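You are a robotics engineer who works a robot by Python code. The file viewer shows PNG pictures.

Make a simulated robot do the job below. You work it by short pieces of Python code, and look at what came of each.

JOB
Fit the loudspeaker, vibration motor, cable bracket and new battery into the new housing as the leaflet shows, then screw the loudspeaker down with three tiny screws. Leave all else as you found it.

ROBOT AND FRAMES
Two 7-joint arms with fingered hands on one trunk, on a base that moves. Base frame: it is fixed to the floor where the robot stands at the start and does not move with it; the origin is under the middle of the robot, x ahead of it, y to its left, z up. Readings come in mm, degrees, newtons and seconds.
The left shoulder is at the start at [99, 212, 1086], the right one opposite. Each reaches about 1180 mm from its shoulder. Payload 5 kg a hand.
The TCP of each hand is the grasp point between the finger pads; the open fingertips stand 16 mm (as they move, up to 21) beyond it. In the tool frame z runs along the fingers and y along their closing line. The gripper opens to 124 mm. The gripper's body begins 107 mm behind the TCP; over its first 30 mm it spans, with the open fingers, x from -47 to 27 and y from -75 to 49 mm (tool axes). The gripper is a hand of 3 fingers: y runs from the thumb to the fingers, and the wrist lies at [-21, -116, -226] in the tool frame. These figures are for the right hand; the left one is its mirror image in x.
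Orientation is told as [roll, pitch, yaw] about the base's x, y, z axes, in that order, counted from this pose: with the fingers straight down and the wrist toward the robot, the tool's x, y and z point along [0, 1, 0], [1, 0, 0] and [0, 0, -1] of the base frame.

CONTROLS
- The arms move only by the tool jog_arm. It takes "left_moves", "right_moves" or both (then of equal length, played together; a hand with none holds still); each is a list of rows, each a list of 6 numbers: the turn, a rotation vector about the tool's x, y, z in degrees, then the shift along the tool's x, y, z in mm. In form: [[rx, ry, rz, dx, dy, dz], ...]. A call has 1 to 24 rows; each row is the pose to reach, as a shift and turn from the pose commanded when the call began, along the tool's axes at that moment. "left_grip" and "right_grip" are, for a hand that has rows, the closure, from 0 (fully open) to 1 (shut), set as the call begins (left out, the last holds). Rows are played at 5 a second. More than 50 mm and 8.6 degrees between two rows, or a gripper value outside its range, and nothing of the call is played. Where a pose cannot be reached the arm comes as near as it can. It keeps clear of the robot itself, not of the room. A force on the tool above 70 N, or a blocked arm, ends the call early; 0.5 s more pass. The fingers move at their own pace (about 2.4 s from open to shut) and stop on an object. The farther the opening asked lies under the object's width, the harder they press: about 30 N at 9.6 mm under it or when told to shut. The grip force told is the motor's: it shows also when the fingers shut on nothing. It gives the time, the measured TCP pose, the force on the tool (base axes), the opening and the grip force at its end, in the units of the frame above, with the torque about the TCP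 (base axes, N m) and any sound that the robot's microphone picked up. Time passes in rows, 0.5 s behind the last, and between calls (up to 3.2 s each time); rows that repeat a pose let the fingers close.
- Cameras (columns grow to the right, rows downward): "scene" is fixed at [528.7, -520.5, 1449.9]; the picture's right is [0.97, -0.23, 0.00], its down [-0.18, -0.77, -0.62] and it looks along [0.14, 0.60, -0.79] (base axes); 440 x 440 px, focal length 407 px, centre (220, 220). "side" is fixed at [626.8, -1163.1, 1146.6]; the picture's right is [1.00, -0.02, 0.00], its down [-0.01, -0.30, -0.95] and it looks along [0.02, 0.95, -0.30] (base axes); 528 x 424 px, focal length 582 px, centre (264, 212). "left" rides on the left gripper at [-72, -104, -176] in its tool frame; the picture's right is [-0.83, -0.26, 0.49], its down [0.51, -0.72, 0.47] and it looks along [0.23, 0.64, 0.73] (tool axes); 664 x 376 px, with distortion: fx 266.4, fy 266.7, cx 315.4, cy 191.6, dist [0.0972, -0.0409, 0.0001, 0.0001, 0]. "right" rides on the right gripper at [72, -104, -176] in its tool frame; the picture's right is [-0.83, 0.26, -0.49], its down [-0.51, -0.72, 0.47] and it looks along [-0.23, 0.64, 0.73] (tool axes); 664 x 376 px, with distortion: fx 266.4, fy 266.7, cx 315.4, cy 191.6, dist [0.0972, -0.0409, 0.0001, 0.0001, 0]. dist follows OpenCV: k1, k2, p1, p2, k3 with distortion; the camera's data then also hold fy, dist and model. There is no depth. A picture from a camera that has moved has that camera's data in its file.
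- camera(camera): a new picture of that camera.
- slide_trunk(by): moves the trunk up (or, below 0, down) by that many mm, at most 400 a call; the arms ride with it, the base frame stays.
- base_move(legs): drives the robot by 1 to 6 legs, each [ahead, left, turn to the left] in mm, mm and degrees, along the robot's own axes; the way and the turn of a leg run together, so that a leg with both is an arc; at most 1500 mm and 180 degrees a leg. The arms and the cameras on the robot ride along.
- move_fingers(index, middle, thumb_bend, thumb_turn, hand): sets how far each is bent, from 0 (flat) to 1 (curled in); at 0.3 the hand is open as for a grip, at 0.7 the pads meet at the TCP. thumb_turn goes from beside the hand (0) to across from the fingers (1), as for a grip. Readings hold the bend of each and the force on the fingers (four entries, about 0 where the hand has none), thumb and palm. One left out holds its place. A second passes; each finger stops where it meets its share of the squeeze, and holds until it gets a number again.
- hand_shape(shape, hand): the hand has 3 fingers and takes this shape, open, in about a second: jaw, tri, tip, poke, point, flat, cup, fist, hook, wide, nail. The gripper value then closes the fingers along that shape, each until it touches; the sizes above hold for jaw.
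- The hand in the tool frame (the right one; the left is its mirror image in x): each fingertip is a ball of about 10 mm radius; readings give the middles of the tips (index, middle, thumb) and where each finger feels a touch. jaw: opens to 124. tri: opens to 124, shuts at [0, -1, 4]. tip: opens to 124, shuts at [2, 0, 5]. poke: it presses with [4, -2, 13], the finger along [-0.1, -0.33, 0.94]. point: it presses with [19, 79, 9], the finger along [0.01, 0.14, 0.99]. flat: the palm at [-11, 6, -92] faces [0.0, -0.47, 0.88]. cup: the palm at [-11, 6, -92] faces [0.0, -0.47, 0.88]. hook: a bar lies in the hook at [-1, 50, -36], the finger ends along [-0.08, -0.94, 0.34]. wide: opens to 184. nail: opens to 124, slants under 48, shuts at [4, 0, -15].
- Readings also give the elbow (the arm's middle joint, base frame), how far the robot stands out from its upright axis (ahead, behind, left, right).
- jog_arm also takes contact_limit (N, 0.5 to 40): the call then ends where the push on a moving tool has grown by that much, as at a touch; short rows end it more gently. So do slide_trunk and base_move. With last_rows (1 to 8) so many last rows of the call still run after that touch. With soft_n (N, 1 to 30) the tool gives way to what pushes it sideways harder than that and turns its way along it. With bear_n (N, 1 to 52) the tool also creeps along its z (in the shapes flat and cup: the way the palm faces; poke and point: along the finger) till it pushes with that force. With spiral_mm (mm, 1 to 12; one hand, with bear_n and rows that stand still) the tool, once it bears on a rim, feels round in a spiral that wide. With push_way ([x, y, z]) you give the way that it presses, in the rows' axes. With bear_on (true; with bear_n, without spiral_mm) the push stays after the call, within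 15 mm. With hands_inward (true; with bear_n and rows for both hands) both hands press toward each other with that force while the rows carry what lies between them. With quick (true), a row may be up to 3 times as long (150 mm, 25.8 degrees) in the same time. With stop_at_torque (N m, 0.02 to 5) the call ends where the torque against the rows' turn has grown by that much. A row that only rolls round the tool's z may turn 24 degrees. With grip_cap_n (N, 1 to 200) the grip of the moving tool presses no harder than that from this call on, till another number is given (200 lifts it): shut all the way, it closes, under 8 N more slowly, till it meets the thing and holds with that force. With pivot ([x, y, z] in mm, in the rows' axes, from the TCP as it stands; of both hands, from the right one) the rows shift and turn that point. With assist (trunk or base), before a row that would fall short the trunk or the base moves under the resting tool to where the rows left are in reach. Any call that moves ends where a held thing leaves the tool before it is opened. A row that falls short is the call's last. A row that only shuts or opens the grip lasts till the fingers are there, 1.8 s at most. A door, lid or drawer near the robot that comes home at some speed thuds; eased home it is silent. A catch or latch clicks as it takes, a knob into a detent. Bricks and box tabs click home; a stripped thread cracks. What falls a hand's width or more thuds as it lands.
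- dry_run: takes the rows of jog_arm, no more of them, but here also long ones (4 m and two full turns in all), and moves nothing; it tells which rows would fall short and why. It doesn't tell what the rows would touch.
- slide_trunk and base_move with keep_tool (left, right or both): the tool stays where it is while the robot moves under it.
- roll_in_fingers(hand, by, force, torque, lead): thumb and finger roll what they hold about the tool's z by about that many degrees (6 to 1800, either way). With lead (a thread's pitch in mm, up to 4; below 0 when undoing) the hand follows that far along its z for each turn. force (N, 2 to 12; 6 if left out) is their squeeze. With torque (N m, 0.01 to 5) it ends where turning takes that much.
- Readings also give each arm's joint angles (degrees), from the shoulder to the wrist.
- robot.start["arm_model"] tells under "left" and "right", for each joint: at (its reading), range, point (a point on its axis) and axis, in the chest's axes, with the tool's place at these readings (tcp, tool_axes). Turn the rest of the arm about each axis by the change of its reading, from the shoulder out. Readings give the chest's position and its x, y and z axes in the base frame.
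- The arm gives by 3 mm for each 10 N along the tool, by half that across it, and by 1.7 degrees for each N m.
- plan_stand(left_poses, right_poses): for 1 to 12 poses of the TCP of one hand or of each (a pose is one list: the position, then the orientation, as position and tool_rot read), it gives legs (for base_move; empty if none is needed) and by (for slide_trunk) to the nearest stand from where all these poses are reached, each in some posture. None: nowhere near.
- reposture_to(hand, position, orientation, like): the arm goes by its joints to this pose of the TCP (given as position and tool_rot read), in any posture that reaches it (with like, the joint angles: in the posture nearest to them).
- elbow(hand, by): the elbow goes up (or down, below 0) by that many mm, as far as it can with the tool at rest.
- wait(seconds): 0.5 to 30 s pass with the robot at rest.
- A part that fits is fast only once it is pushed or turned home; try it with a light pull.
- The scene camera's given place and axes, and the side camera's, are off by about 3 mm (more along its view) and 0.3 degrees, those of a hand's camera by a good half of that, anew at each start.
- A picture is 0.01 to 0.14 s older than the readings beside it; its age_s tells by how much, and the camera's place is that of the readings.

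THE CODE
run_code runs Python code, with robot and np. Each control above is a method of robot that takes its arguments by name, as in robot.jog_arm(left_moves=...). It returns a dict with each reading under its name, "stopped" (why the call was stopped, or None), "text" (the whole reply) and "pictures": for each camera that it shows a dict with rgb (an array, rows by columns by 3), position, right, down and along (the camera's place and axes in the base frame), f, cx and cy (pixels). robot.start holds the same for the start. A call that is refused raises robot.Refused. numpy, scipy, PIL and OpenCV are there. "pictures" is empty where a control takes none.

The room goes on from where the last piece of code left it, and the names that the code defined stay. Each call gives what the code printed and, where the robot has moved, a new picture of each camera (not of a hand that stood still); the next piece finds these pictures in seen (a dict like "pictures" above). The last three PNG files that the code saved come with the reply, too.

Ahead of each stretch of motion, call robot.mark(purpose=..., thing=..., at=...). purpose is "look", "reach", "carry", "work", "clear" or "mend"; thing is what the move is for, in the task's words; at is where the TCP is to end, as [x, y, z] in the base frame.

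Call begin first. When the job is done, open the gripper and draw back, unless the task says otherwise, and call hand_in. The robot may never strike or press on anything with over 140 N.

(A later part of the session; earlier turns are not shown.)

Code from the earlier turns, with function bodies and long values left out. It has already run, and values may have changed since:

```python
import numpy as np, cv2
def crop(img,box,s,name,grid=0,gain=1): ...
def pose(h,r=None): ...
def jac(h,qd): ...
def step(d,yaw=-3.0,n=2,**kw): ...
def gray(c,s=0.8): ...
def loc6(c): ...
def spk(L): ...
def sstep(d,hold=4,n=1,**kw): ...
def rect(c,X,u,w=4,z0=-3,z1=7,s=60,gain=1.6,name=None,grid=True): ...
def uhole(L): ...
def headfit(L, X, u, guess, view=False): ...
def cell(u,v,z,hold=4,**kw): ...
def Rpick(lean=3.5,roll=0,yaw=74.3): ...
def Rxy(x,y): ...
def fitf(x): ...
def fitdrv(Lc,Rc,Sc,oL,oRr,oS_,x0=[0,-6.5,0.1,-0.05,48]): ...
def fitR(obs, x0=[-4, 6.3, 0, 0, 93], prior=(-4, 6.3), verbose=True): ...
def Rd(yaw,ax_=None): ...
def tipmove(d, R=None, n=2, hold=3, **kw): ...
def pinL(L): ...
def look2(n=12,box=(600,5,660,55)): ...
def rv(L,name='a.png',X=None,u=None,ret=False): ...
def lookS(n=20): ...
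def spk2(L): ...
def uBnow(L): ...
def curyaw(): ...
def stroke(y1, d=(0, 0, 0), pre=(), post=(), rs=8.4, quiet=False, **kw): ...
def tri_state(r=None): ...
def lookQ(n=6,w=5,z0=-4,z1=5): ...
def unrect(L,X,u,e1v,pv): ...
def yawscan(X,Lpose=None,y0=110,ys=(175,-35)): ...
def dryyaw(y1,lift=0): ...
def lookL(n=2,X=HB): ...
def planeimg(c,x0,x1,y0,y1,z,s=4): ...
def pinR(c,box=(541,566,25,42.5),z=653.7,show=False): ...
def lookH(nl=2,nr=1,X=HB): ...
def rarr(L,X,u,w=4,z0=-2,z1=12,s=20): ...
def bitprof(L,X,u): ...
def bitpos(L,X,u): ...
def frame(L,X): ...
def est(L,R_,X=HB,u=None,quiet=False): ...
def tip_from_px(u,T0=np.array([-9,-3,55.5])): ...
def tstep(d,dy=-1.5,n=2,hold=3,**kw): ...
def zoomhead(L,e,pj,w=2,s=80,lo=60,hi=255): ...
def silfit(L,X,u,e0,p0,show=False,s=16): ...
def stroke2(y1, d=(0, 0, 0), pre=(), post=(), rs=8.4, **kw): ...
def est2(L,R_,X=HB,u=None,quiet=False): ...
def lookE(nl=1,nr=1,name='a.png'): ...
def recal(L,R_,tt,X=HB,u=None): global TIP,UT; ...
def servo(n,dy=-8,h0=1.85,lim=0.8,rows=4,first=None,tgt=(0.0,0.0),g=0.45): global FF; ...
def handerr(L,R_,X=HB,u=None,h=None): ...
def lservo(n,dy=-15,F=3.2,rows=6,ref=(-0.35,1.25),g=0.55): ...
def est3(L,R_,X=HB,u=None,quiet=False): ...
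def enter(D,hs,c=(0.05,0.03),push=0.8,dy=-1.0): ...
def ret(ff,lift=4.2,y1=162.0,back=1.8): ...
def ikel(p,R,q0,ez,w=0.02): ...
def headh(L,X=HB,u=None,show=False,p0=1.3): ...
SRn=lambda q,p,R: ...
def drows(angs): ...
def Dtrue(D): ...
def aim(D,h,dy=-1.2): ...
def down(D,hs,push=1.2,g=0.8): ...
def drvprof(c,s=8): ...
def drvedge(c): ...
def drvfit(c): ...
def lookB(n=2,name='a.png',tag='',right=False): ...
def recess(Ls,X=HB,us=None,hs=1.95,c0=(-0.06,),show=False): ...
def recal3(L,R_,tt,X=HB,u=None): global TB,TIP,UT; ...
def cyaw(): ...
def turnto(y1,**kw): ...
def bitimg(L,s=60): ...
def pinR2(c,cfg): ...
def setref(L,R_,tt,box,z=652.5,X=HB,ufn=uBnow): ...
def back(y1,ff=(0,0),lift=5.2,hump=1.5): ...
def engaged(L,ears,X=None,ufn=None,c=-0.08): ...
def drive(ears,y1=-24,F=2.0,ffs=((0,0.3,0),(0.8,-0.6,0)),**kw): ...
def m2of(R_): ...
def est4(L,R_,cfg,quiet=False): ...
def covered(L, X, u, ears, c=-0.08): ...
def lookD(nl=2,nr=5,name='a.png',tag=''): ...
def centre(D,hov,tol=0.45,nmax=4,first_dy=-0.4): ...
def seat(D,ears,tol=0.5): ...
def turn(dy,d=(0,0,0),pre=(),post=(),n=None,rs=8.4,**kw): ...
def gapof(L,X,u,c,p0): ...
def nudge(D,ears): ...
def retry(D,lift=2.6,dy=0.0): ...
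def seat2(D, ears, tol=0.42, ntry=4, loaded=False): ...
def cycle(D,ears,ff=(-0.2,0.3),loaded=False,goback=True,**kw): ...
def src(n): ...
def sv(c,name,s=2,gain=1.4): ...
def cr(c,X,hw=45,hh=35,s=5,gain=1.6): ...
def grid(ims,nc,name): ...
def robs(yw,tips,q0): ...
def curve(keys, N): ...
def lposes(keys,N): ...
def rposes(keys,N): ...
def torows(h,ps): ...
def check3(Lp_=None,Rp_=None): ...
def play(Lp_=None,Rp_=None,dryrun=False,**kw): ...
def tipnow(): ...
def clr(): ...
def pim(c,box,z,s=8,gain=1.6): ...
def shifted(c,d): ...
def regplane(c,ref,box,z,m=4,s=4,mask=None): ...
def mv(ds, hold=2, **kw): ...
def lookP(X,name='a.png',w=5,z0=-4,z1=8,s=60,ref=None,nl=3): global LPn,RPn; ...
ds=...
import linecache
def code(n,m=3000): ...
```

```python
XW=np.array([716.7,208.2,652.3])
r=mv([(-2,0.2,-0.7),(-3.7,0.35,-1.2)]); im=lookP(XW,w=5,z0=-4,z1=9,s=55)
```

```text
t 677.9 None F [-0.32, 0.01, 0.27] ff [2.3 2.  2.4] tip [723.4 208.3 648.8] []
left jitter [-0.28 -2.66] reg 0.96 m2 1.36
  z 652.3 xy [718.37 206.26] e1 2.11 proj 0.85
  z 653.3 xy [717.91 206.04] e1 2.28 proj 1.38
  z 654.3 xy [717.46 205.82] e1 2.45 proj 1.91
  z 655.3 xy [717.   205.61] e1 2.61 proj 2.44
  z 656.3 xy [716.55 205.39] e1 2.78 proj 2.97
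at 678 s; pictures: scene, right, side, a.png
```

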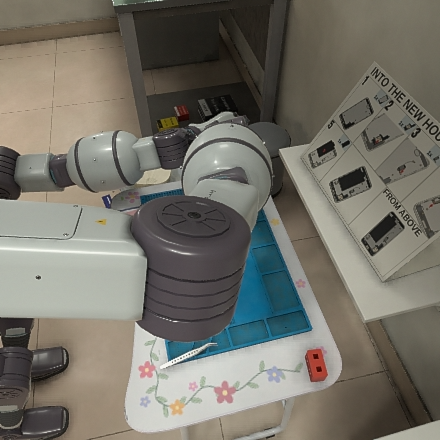

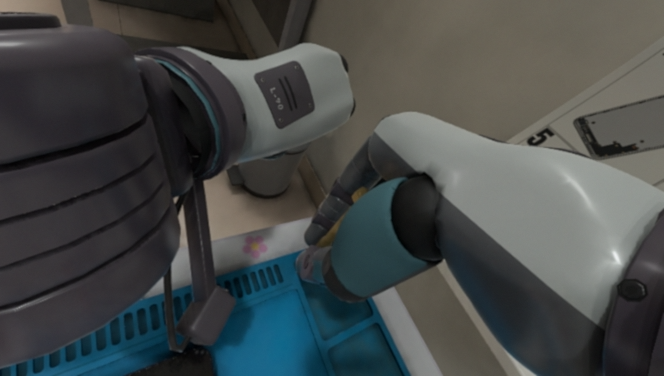

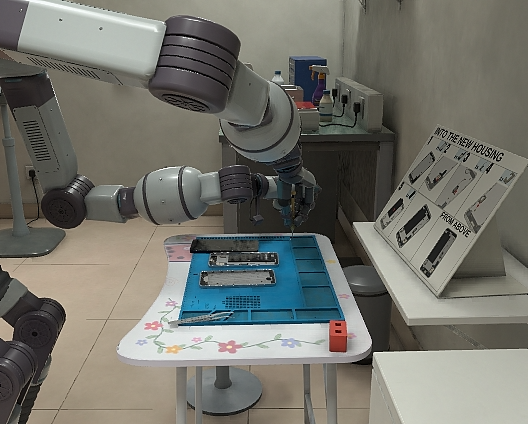

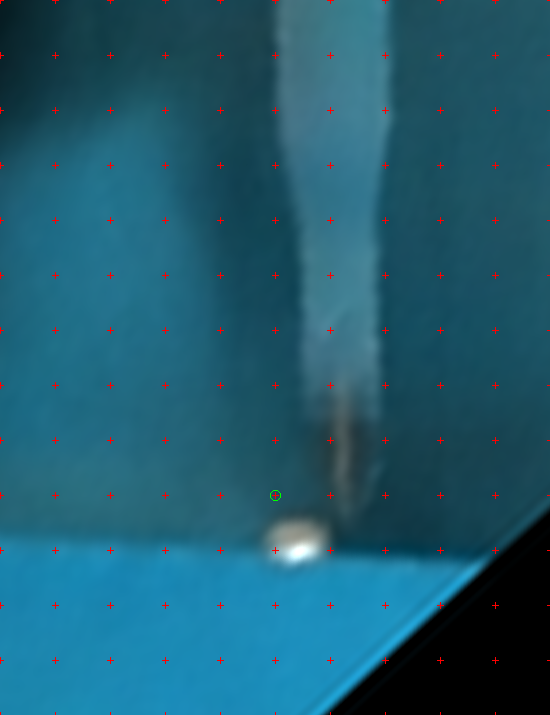

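```python
r=mv([(-0.5,0.6,-0.5),(-1.5,0.7,-0.6)],hold=3); im=lookP(XW,w=5,z0=-4,z1=9,s=55)
```

```text
t 679.0 None F [0.38, 0.03, 1.78] ff [2.3 2.3 2.6] tip [723.1 209.6 648.9] []
left jitter [-0.6  -2.51] reg 0.95 m2 2.77
  z 652.3 xy [717.16 207.58] e1 0.67 proj 0.23
  z 653.3 xy [716.71 207.36] e1 0.84 proj 0.76
  z 654.3 xy [716.25 207.14] e1 1.00 proj 1.29
  z 655.3 xy [715.79 206.92] e1 1.17 proj 1.82
  z 656.3 xy [715.34 206.71] e1 1.33 proj 2.35
at 679 s; pictures: scene, side, a.png
```

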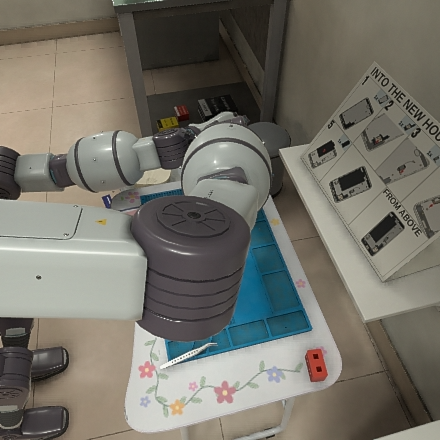

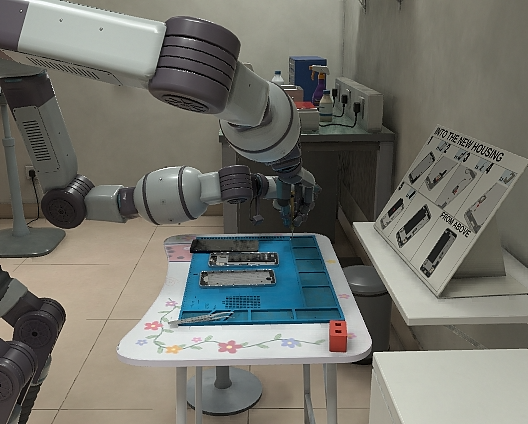

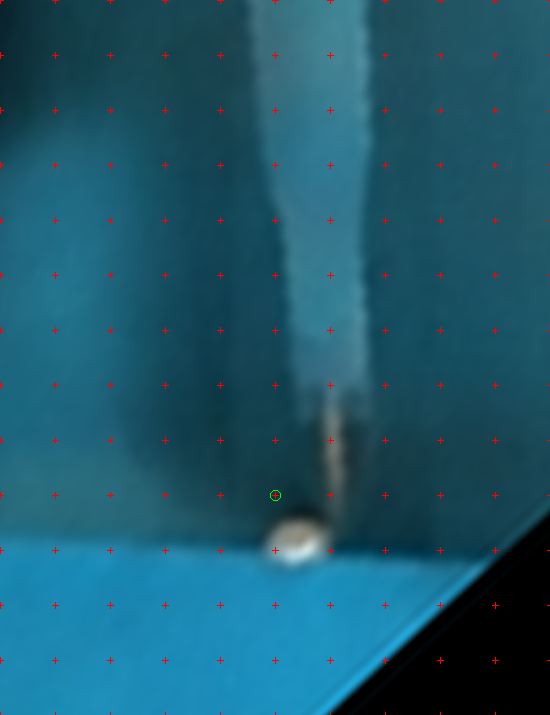

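```python
r=mv([(0,0,1.1)],hold=3); im=lookP(XW,w=5,z0=-4,z1=9,s=55); tri_state()
```

```text
t 679.9 None F [-0.27, -0.17, -0.51] ff [2.3 1.9 2.4] tip [722.2 210.5 650. ] []
left jitter [ 0.33 -2.41] reg 0.95 m2 1.44
  z 652.3 xy [717.64 207.92] e1 0.38 proj 0.53
  z 653.3 xy [717.18 207.7 ] e1 0.55 proj 1.06
  z 654.3 xy [716.73 207.48] e1 0.72 proj 1.59
  z 655.3 xy [716.27 207.26] e1 0.89 proj 2.12
  z 656.3 xy [715.82 207.04] e1 1.05 proj 2.65
centre [-3.7  2. ] gaps im,mt,ti [109. 115. 136.] ff [2.3 1.9 2.4] normal [-0.1  -0.07  0.99]
at 680 s; pictures: scene, side, a.png
```

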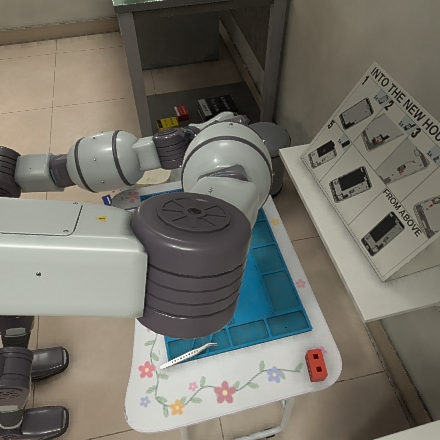

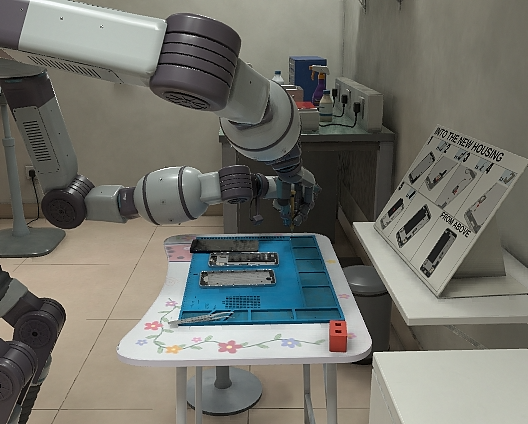

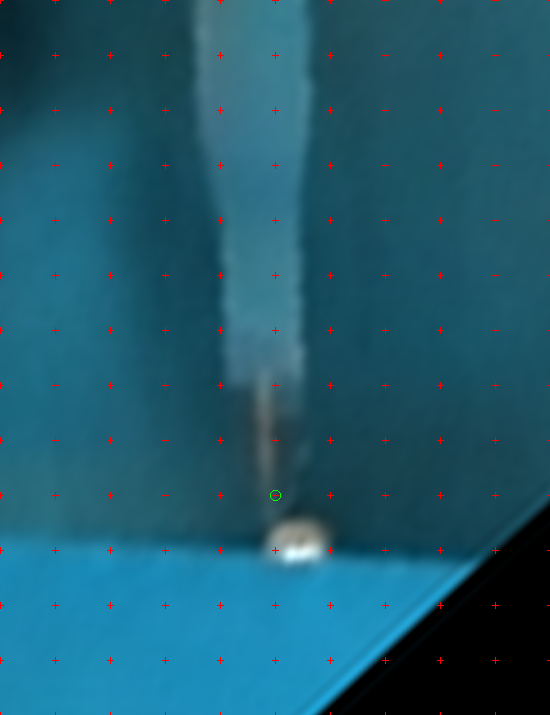

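```python
r=mv([(-0.8,-0.55,0.05),(-1.7,-0.7,0.1)],hold=3); im=lookP(XW,w=5,z0=-4,z1=9,s=55)
```

```text
t 681.0 None F [0.3, 0.28, -0.26] ff [2.4 1.9 2.4] tip [720.9 209.4 648.6] []
left jitter [-0.21 -2.67] reg 0.95 m2 1.88
  z 652.3 xy [715.06 207.06] e1 0.96 proj -1.03
  z 653.3 xy [714.6  206.84] e1 1.12 proj -0.50
  z 654.3 xy [714.15 206.62] e1 1.29 proj 0.03
  z 655.3 xy [713.7 206.4] e1 1.45 proj 0.57
  z 656.3 xy [713.25 206.19] e1 1.62 proj 1.10
at 681 s; pictures: scene, side, a.png
```

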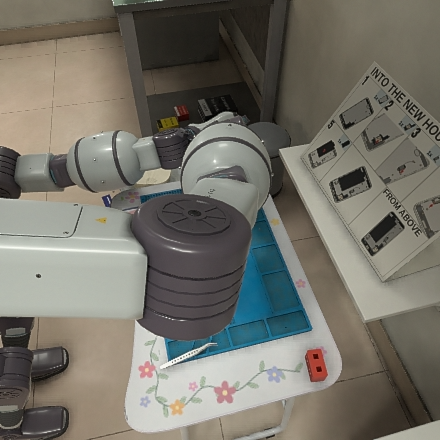

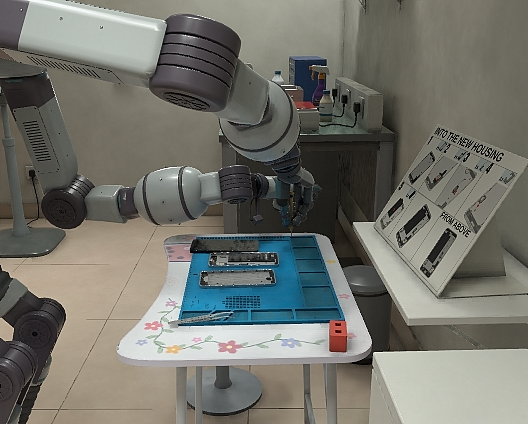

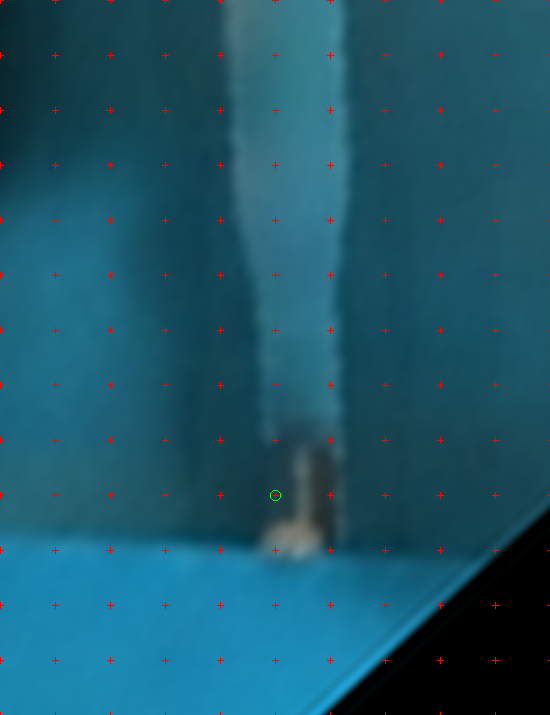

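```python
r=mv([(0.8,0,0.2),(1.6,0,0.45),(2.6,0,0.7),(3.8,0,1.0),(5,0,1.3)],hold=2); im=lookP(XW,w=5,z0=-4,z1=9,s=55)
```

```text
t 682.6 None F [0.03, 0.13, -0.23] ff [2.3 2.  2.3] tip [725.2 207.7 651. ] []
left jitter [-0.52 -2.6 ] reg 0.96 m2 1.44
  z 652.3 xy [721.35 206.8 ] e1 1.91 proj 2.62
  z 653.3 xy [720.89 206.58] e1 2.07 proj 3.15
  z 654.3 xy [720.44 206.36] e1 2.24 proj 3.68
  z 655.3 xy [719.98 206.14] e1 2.41 proj 4.21
  z 656.3 xy [719.53 205.93] e1 2.57 proj 4.74
at 684 s; pictures: scene, right, side, a.png
```

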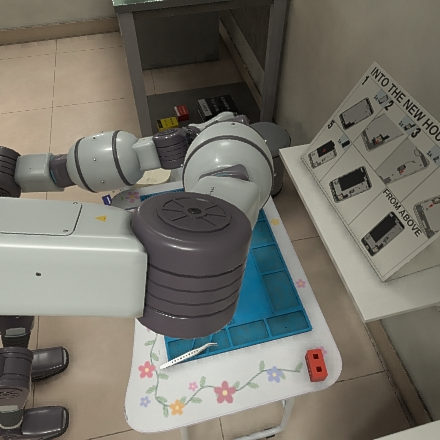

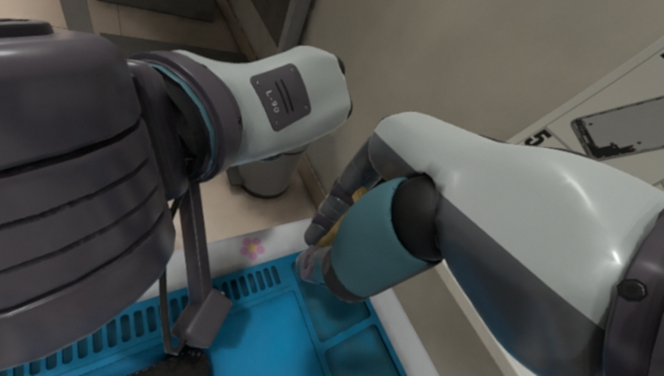

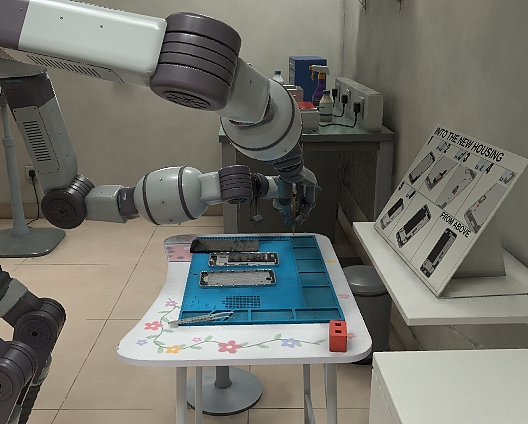

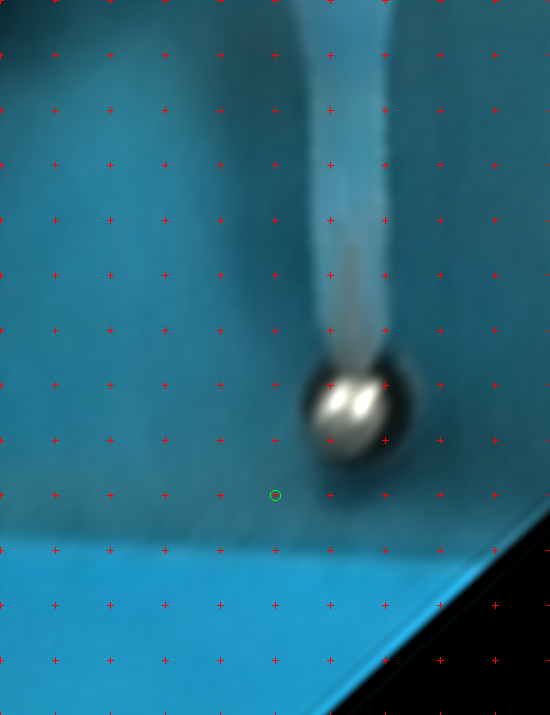

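```python
sv(LPn,'b.png'); crop(LPn['rgb'],(610,40,664,90),16,'b.png',grid=5,gain=1.6)
r=mv([(0,0,1.2),(0,0,2.4),(0,0,3.4)],hold=2); im=lookP(np.array([723,207.5,653.]),w=4,z0=-4,z1=6,s=70)
```

```text
t 684.7 None F [0.37, 0.1, -0.44] ff [2.3 2.  2.4] tip [726.3 208.7 654. ] []
left jitter [-0.44 -2.45] reg 0.95 m2 1.44
  z 653.0 xy [722.24 207.32] e1 0.11 proj -0.43
  z 654.0 xy [721.78 207.1 ] e1 0.29 proj 0.15
  z 655.0 xy [721.33 206.88] e1 0.46 proj 0.72
  z 656.0 xy [720.87 206.66] e1 0.64 proj 1.30
  z 657.0 xy [720.42 206.45] e1 0.81 proj 1.87
at 685 s; pictures: scene, right, side, b.png, a.png
```

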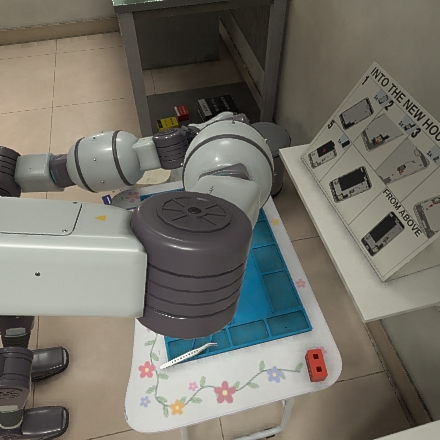

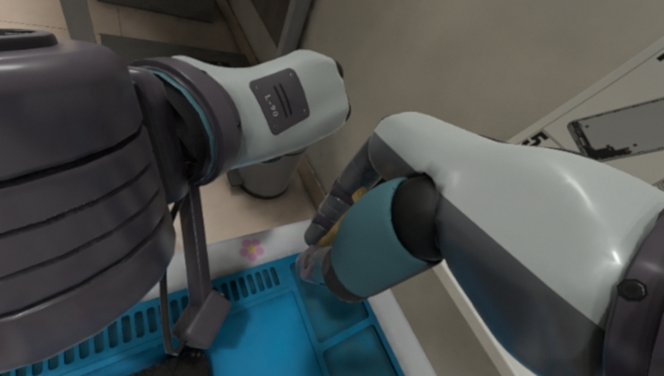

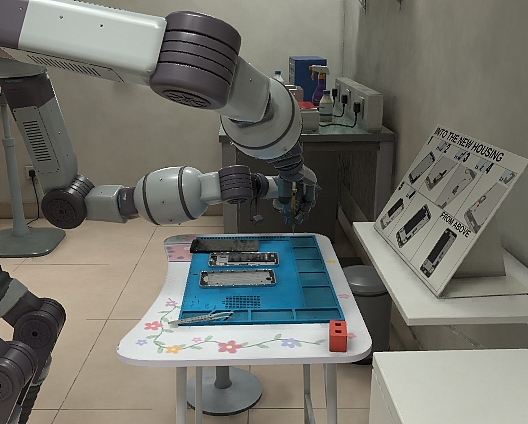

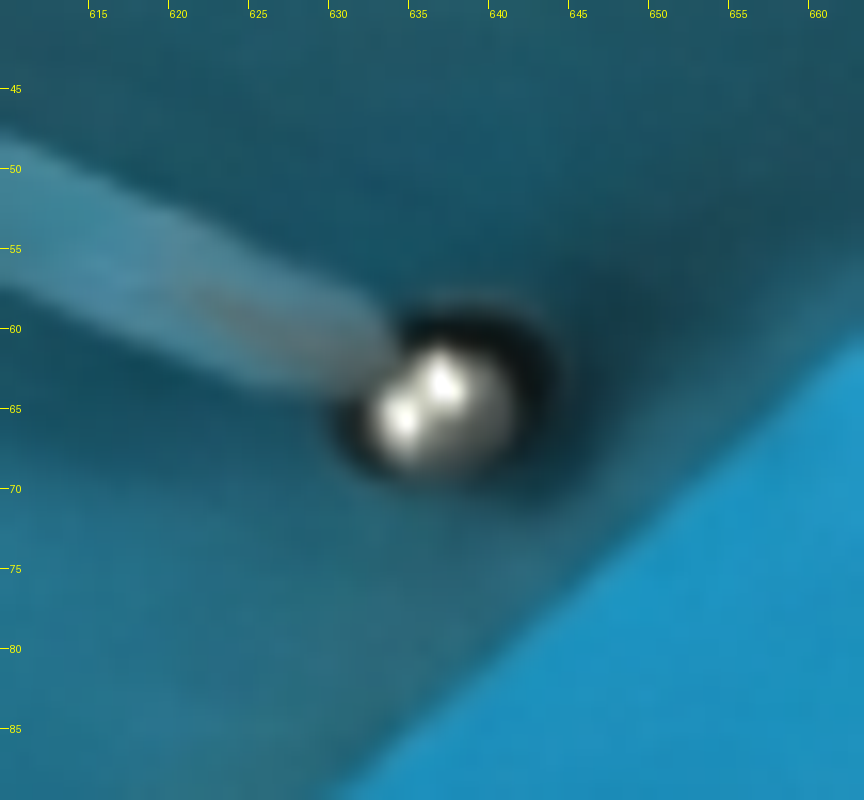

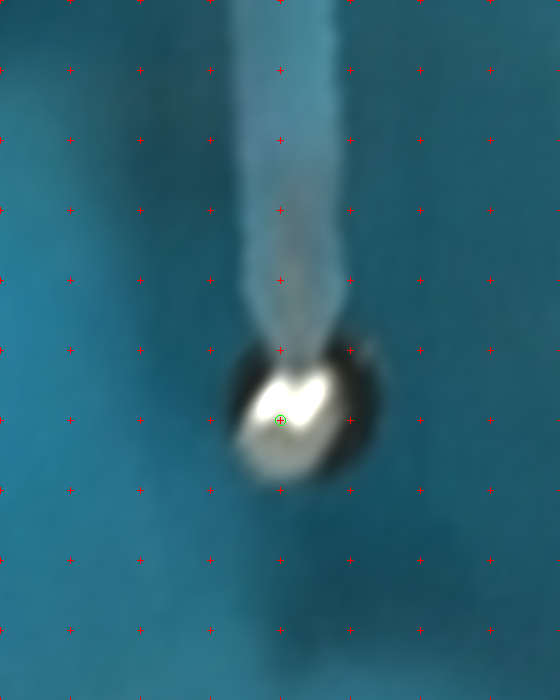

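```python
robot.mark(purpose='work',thing='second tiny screw (lay it on the pocket rim to take it by its head)',at=[float(x) for x in pose('right')[0]+[-5,0.7,-1.1]])
r=mv([(-1.6,0.3,-0.6),(-3.3,0.6,-1.0),(-4.9,0.7,-1.1)],hold=2); im=lookP(XW,w=4,z0=-4,z1=6,s=70)
```

```text
t 685.8 None F [0.02, -0.38, 0.08] ff [2.3 2.  2.4] tip [720.1 210.7 653.6] []
left jitter [-0.47 -2.42] reg 0.96 m2 1.42
  z 652.3 xy [716.47 208.42] e1 -0.25 proj -0.12
  z 653.3 xy [716.02 208.21] e1 -0.08 proj 0.41
  z 654.3 xy [715.56 207.99] e1 0.09 proj 0.94
  z 655.3 xy [715.11 207.77] e1 0.25 proj 1.47
  z 656.3 xy [714.65 207.55] e1 0.42 proj 2.01
at 686 s; pictures: scene, right, side, a.png
```

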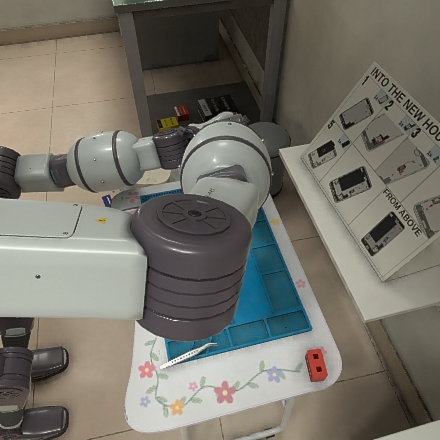

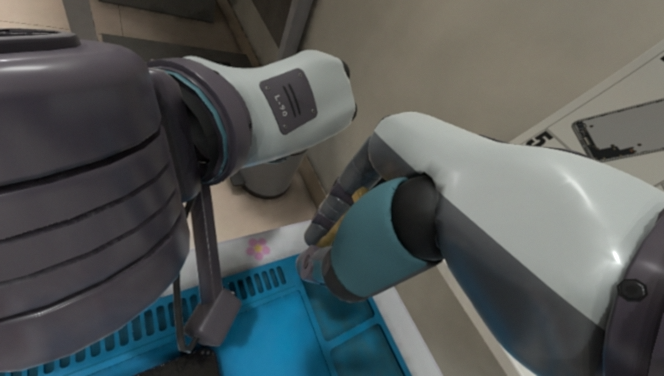

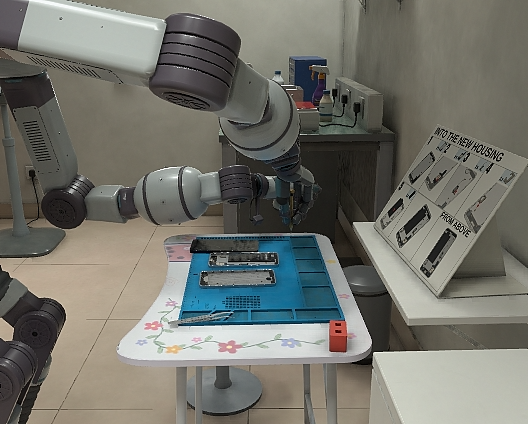

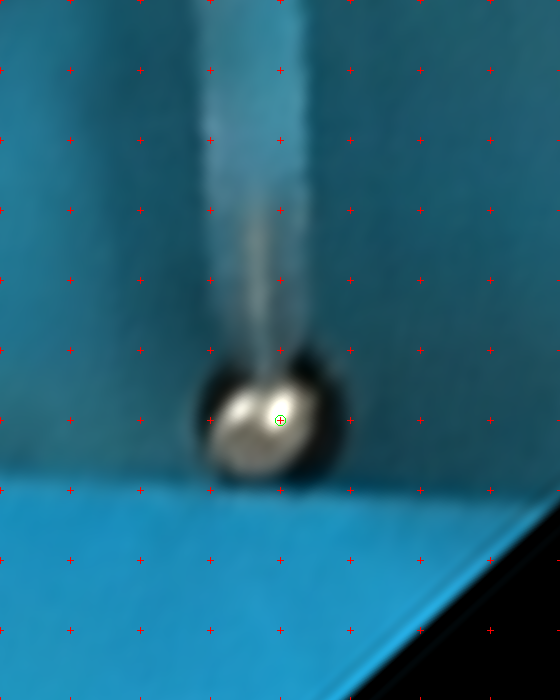

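```python
ds=[(-0.8,0,0.15),(-1.7,0,0.2),(-2.7,0,0.2),(-3.7,0,0.2),(-4.7,0,0.15),(-5.8,0,0.15),(-7.0,0,0.4),(-7.8,0,1.5),(-7,0,4.4),(-3,0,6.4),(1.5,0,6),(4,0,3.5),(4.2,0,0.9)]
r=mv(ds); im=lookP(XW,w=5,z0=-4,z1=7,s=60)
```

```text
t 689.3 None F [-0.33, -0.03, -1.05] ff [2.3 2.1 2.4] tip [726.5 209.4 653.1] []
left jitter [-1.65 -2.51] reg 0.96 m2 1.44
  z 652.3 xy [722.04 208.51] e1 0.29 proj 3.12
  z 653.3 xy [721.59 208.29] e1 0.45 proj 3.66
  z 654.3 xy [721.13 208.07] e1 0.62 proj 4.19
  z 655.3 xy [720.67 207.85] e1 0.79 proj 4.72
  z 656.3 xy [720.22 207.63] e1 0.96 proj 5.25
at 689 s; pictures: scene, right, side, a.png
```

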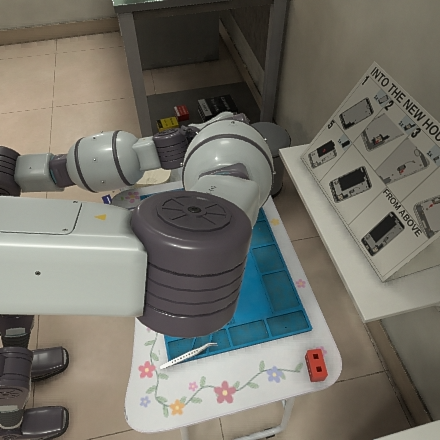

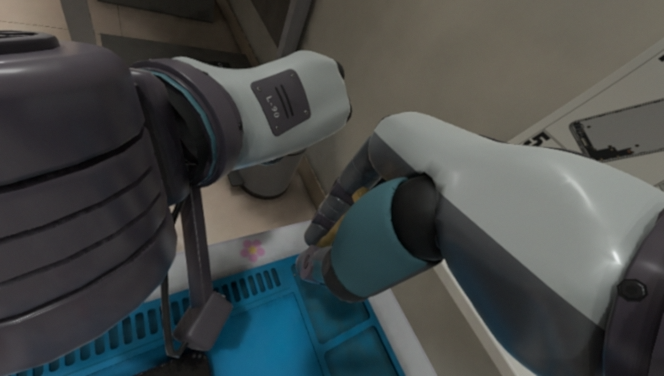

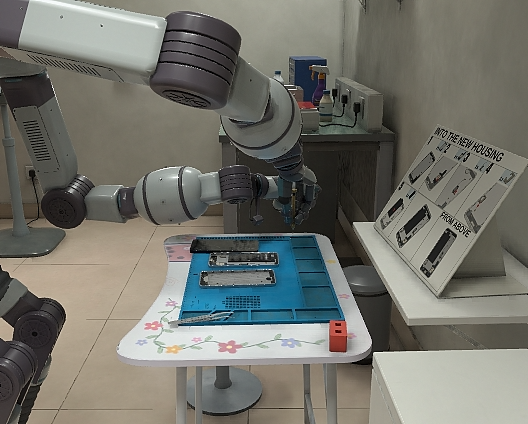

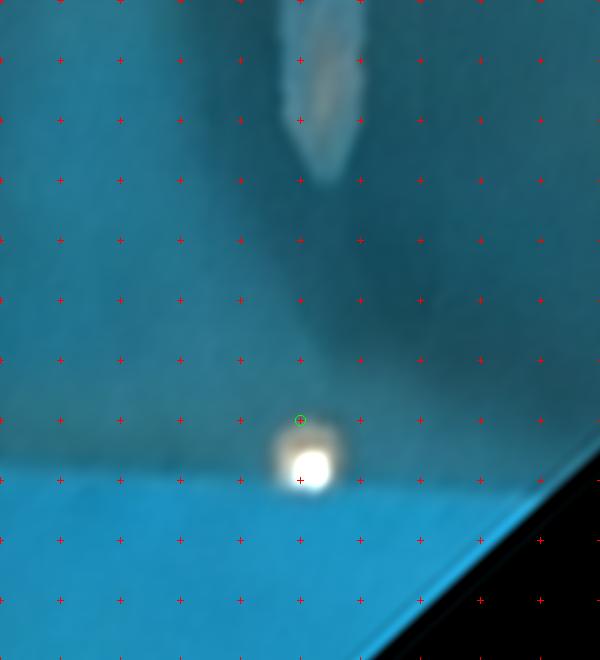

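```python
robot.mark(purpose='mend',thing='second tiny screw (take it by the head at floor level)',at=[float(x) for x in pose('right')[0]+[-2,-0.15,-4.6]])
r=mv([(-1.0,-0.1,-2.2),(-1.8,-0.15,-3.8),(-1.8,-0.15,-4.6)],hold=3); im=lookP(XW,w=5,z0=-4,z1=9,s=55)
```

```text
t 690.6 None F [-0.31, 0.13, -0.56] ff [2.3 2.  2.4] tip [723.1 209.5 650.8] []
left jitter [-0.5  -2.49] reg 0.96 m2 1.43
  z 652.3 xy [717.53 207.18] e1 1.10 proj 0.42
  z 653.3 xy [717.08 206.96] e1 1.27 proj 0.95
  z 654.3 xy [716.62 206.75] e1 1.44 proj 1.48
  z 655.3 xy [716.17 206.53] e1 1.60 proj 2.01
  z 656.3 xy [715.71 206.31] e1 1.77 proj 2.54
at 691 s; pictures: scene, right, side, a.png
```

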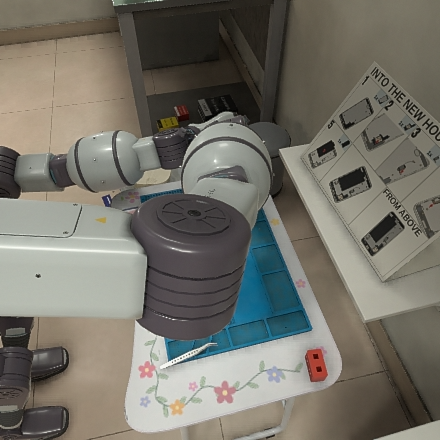

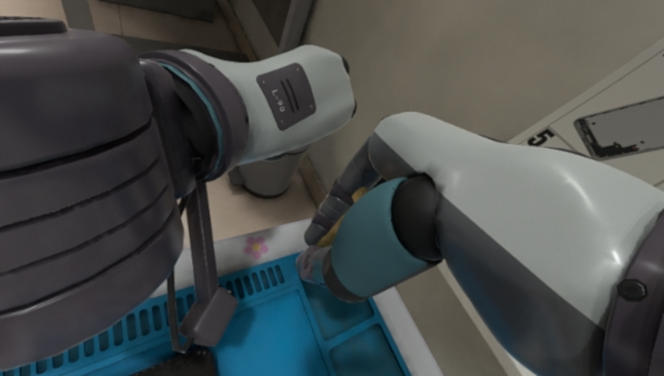

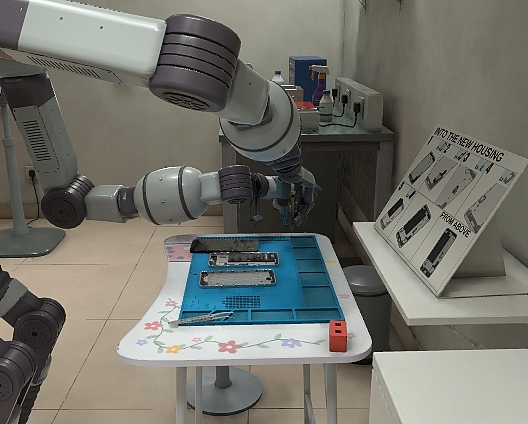

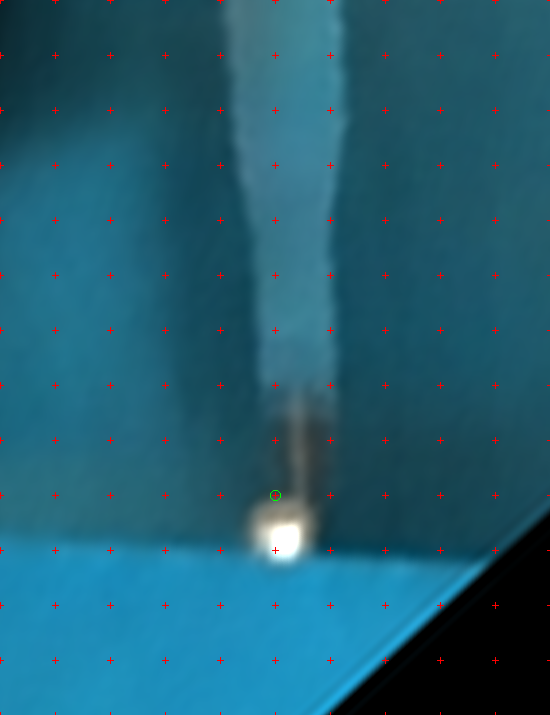

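```python
r=mv([(0,0.1,-0.5),(-0.2,0.15,-0.85),(-0.7,0.15,-0.85),(-1.2,0.15,-0.8)],hold=3); im=lookP(XW,w=5,z0=-4,z1=9,s=55)
```

```text
t 692.1 None F [0.59, 0.18, 0.26] ff [2.3 2.  2.4] tip [721.1 209.8 647.7] []
left jitter [-0.48 -2.48] reg 0.95 m2 1.93
  z 652.3 xy [716.15 207.22] e1 0.91 proj -0.38
  z 653.3 xy [715.7  207.01] e1 1.08 proj 0.15
  z 654.3 xy [715.24 206.79] e1 1.24 proj 0.68
  z 655.3 xy [714.79 206.57] e1 1.41 proj 1.21
  z 656.3 xy [714.33 206.35] e1 1.57 proj 1.74
at 692 s; pictures: scene, side, a.png
```

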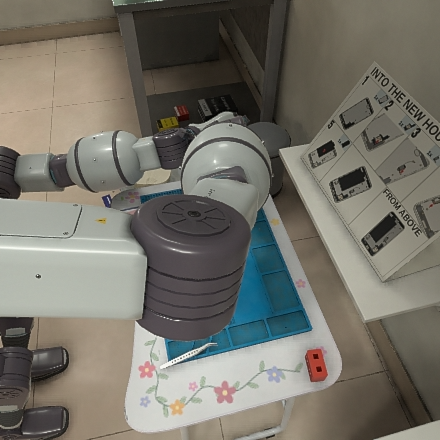

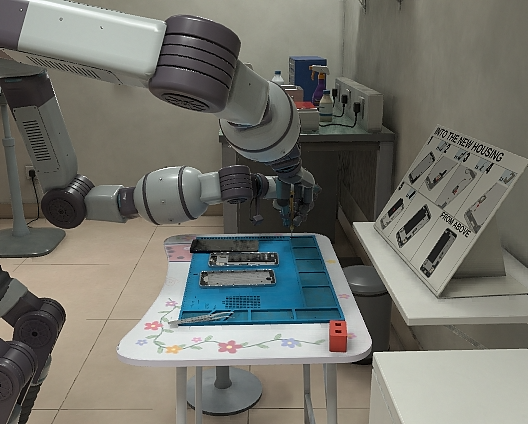

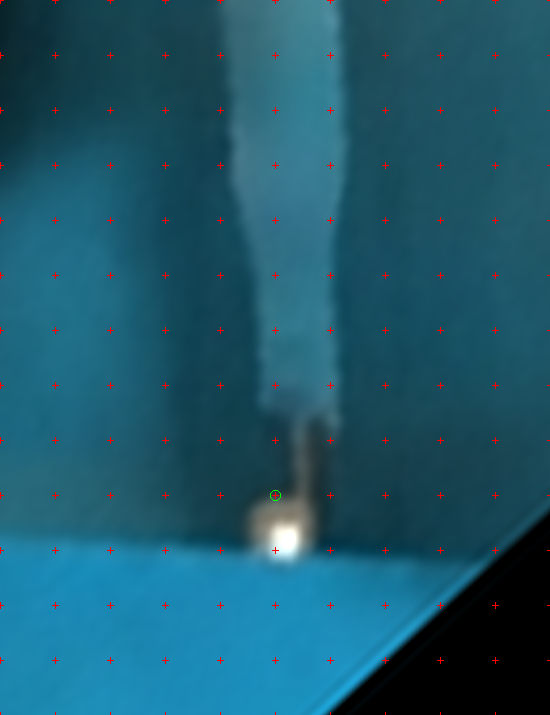

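```python
r=mv([(-0.3,0.05,0.1),(-0.6,0.1,0.15)],hold=3); im=lookP(XW,w=5,z0=-4,z1=9,s=55)
```

```text
t 693.2 None F [0.35, 0.01, 0.05] ff [2.3 2.  2.5] tip [721.2 209.8 647.7] []
left jitter [-0.56 -2.54] reg 0.96 m2 1.99
  z 652.3 xy [716.19 207.26] e1 0.88 proj -0.36
  z 653.3 xy [715.73 207.04] e1 1.04 proj 0.17
  z 654.3 xy [715.28 206.83] e1 1.21 proj 0.70
  z 655.3 xy [714.82 206.61] e1 1.37 proj 1.23
  z 656.3 xy [714.37 206.39] e1 1.54 proj 1.76
at 693 s; pictures: scene, side, a.png
```

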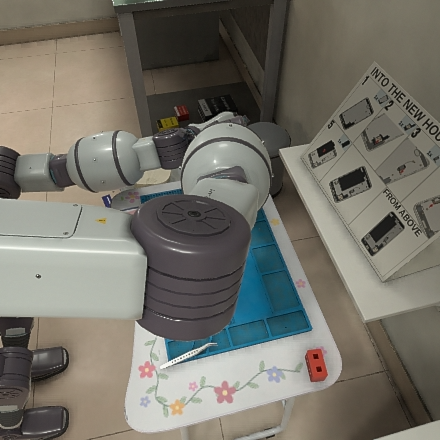

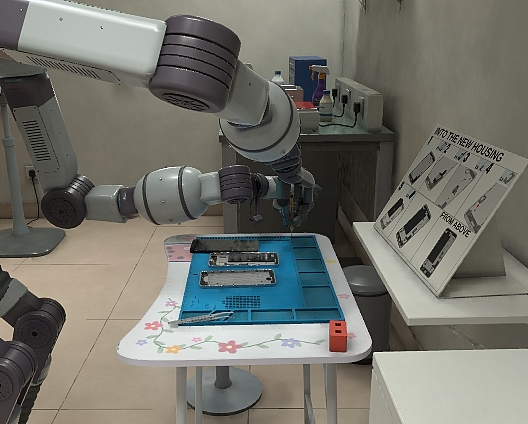

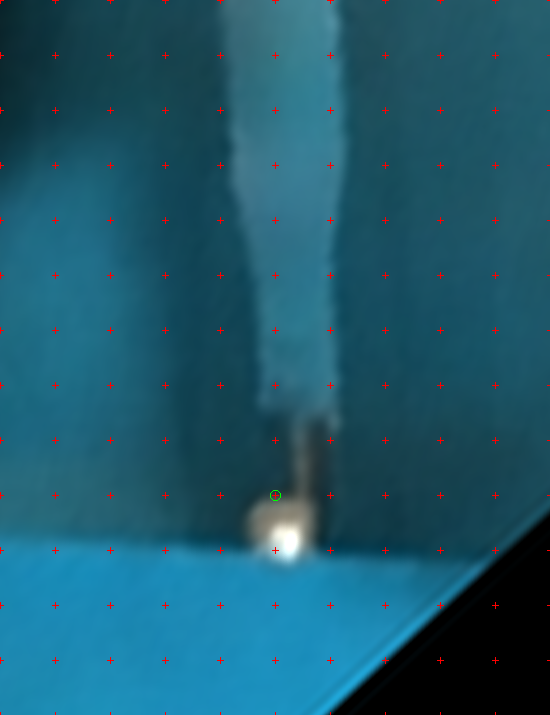

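```python
r=mv([(-0.3,0.05,0.2),(-0.6,0.1,0.3)],hold=3); im=lookP(XW,w=5,z0=-4,z1=9,s=55)
```

```text
t 694.3 None F [0.29, -0.18, 0.09] ff [2.3 2.2 2.4] tip [721.3 211.  649.2] []
left jitter [-0.54 -2.49] reg 0.95 m2 2.40
  z 652.3 xy [715.05 207.43] e1 0.58 proj -1.01
  z 653.3 xy [714.6  207.21] e1 0.75 proj -0.48
  z 654.3 xy [714.14 207.  ] e1 0.91 proj 0.05
  z 655.3 xy [713.69 206.78] e1 1.08 proj 0.58
  z 656.3 xy [713.23 206.56] e1 1.24 proj 1.12
at 694 s; pictures: scene, side, a.png
```

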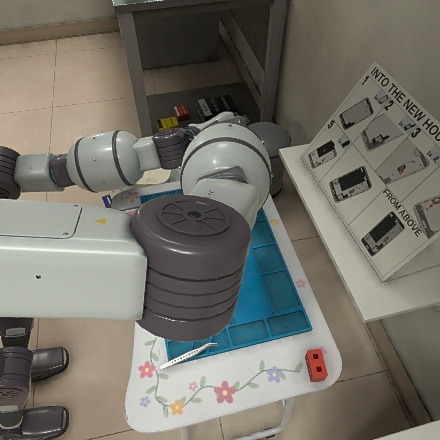

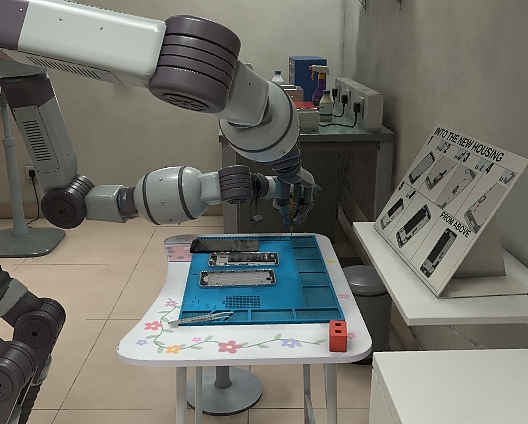

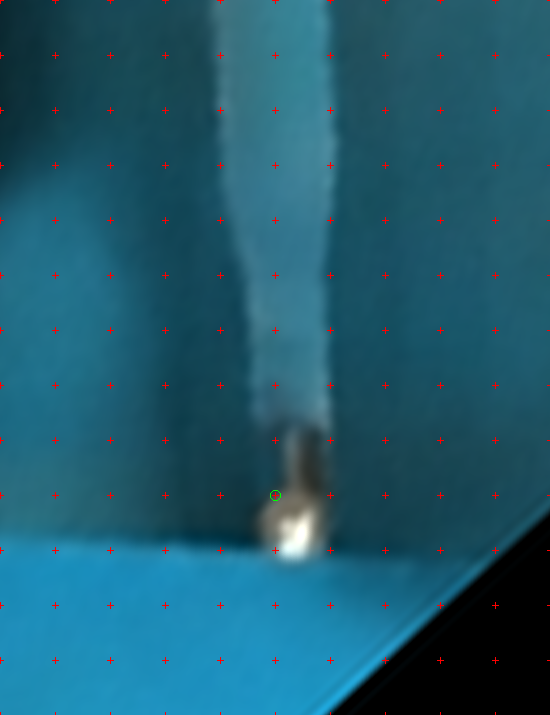

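```python
r=mv([(1.2,0,0.1),(2.4,0,0.3),(3.6,0,0.6),(4.4,0,1.1),(4.8,0,1.8),(5,0,2.6),(5,0,3.6),(5,0,4.6)],hold=2); im=lookP(np.array([723,208.2,653.]),w=4,z0=-4,z1=6,s=70)
```

```text
t 696.4 None F [-0.15, -0.2, -0.3] ff [2.3 2.1 2.4] tip [725.9 209.6 654.6] []
left jitter [-0.61 -2.51] reg 0.96 m2 1.45
  z 653.0 xy [721.82 208.4 ] e1 -0.32 proj -0.63
  z 654.0 xy [721.37 208.19] e1 -0.15 proj -0.05
  z 655.0 xy [720.92 207.97] e1 0.02 proj 0.52
  z 656.0 xy [720.46 207.75] e1 0.19 proj 1.10
  z 657.0 xy [720.01 207.53] e1 0.36 proj 1.67
at 698 s; pictures: scene, right, side, a.png
```

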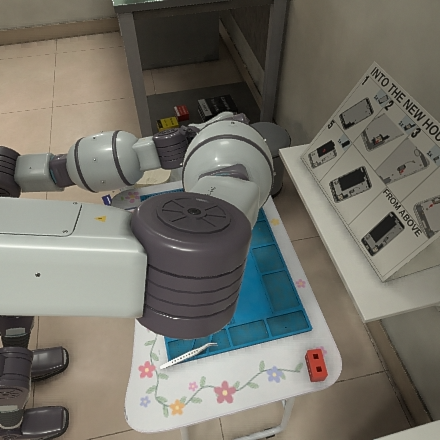

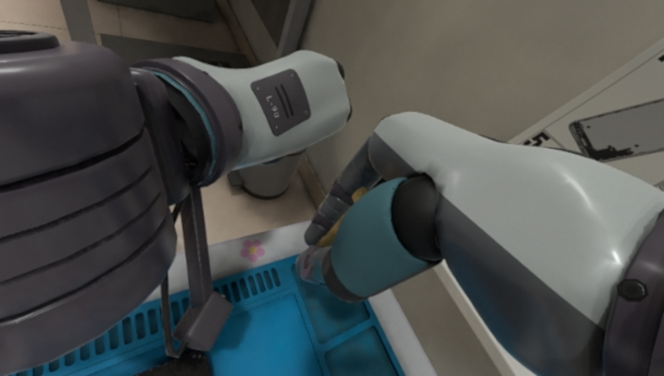

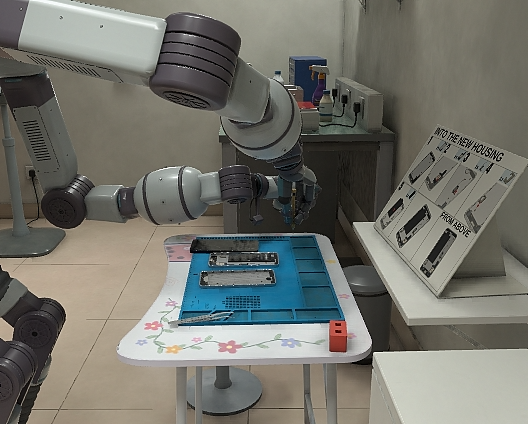

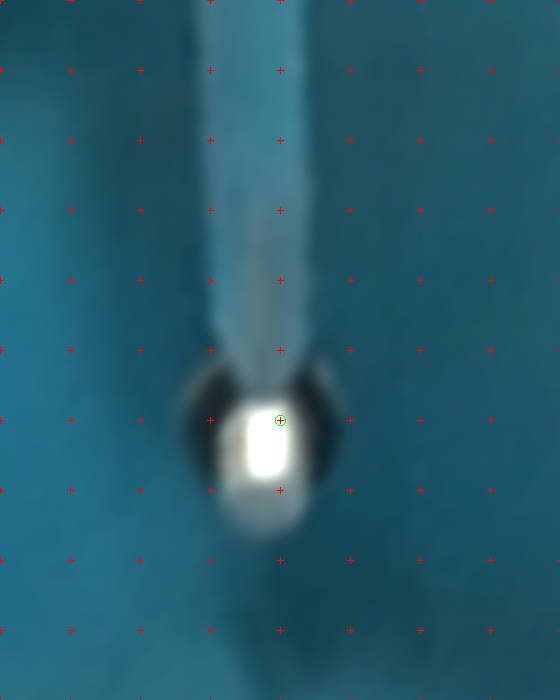

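```python
robot.mark(purpose='work',thing='second tiny screw (turn it head up against the pocket wall)',at=[float(x) for x in pose('right')[0]+[47.8,3.3,-1.6]])
r=mv([(2,0.2,0.6),(8,0.6,1.2),(17,1.3,1.5),(27,2,1.5),(36,2.6,1.2),(43,3.1,0.4),(46.5,3.3,-0.7),(47.8,3.3,-1.6)],hold=2); XF=np.array([773.8,211.5,651.4]); im=lookP(XF,w=5,z0=-6,z1=6,s=60)
```

```text
t 699.7 None F [0.57, 0.08, -0.33] ff [2.3 2.  2.3] tip [773.8 213.9 653.2] []
left jitter [-1.35 -2.44] reg 0.95 m2 1.44
  z 651.4 xy [770.04 212.57] e1 -1.39 proj -1.38
  z 652.4 xy [769.59 212.35] e1 -1.21 proj -0.63
  z 653.4 xy [769.13 212.13] e1 -1.03 proj 0.12
  z 654.4 xy [768.68 211.91] e1 -0.85 proj 0.87
  z 655.4 xy [768.23 211.69] e1 -0.67 proj 1.61
at 700 s; pictures: scene, right, side, a.png
```

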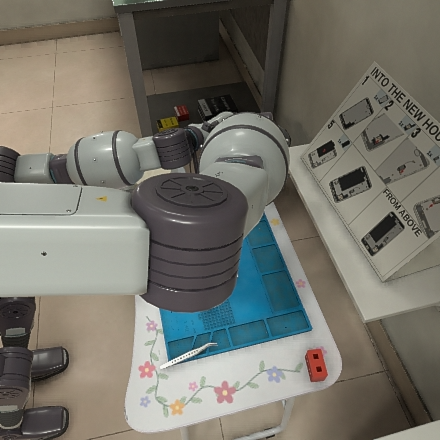

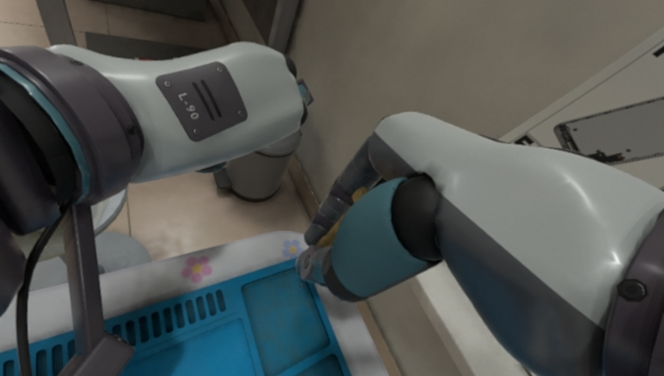

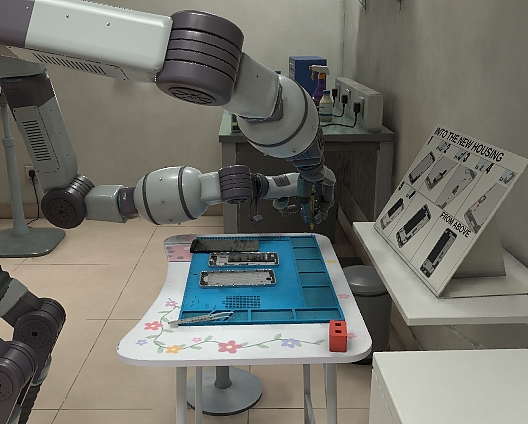

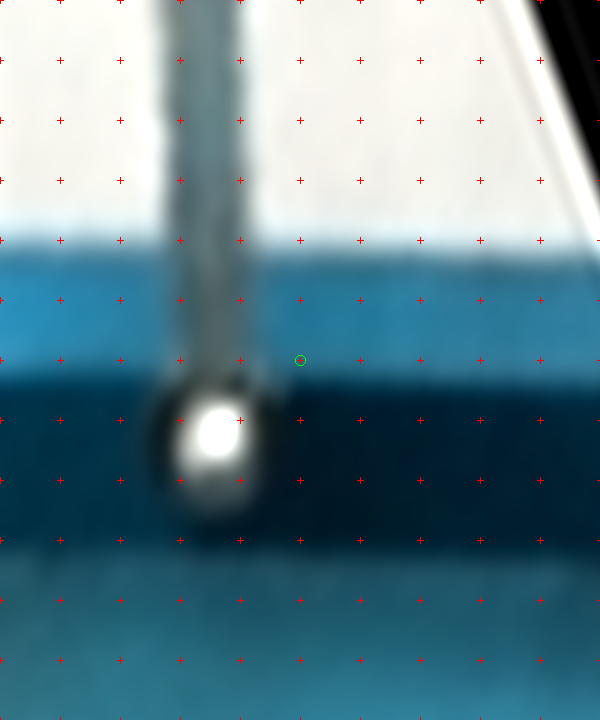

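```python
r=mv([(0.8,-0.1,-0.2),(1.6,-0.2,-0.3),(2.3,-0.3,-0.3)],hold=3); im=lookP(XF,w=5,z0=-6,z1=6,s=60)
```

```text
t 701.0 None F [0.24, -0.07, -0.69] ff [2.3 2.1 2.4] tip [775.4 213.1 650.2] []
left jitter [-0.47 -2.5 ] reg 0.95 m2 1.47
  z 651.4 xy [771.63 211.44] e1 -0.13 proj -0.82
  z 652.4 xy [771.17 211.22] e1 0.05 proj -0.08
  z 653.4 xy [770.72 211.  ] e1 0.23 proj 0.67
  z 654.4 xy [770.26 210.78] e1 0.41 proj 1.42
  z 655.4 xy [769.81 210.57] e1 0.59 proj 2.16
at 701 s; pictures: scene, side, a.png
```

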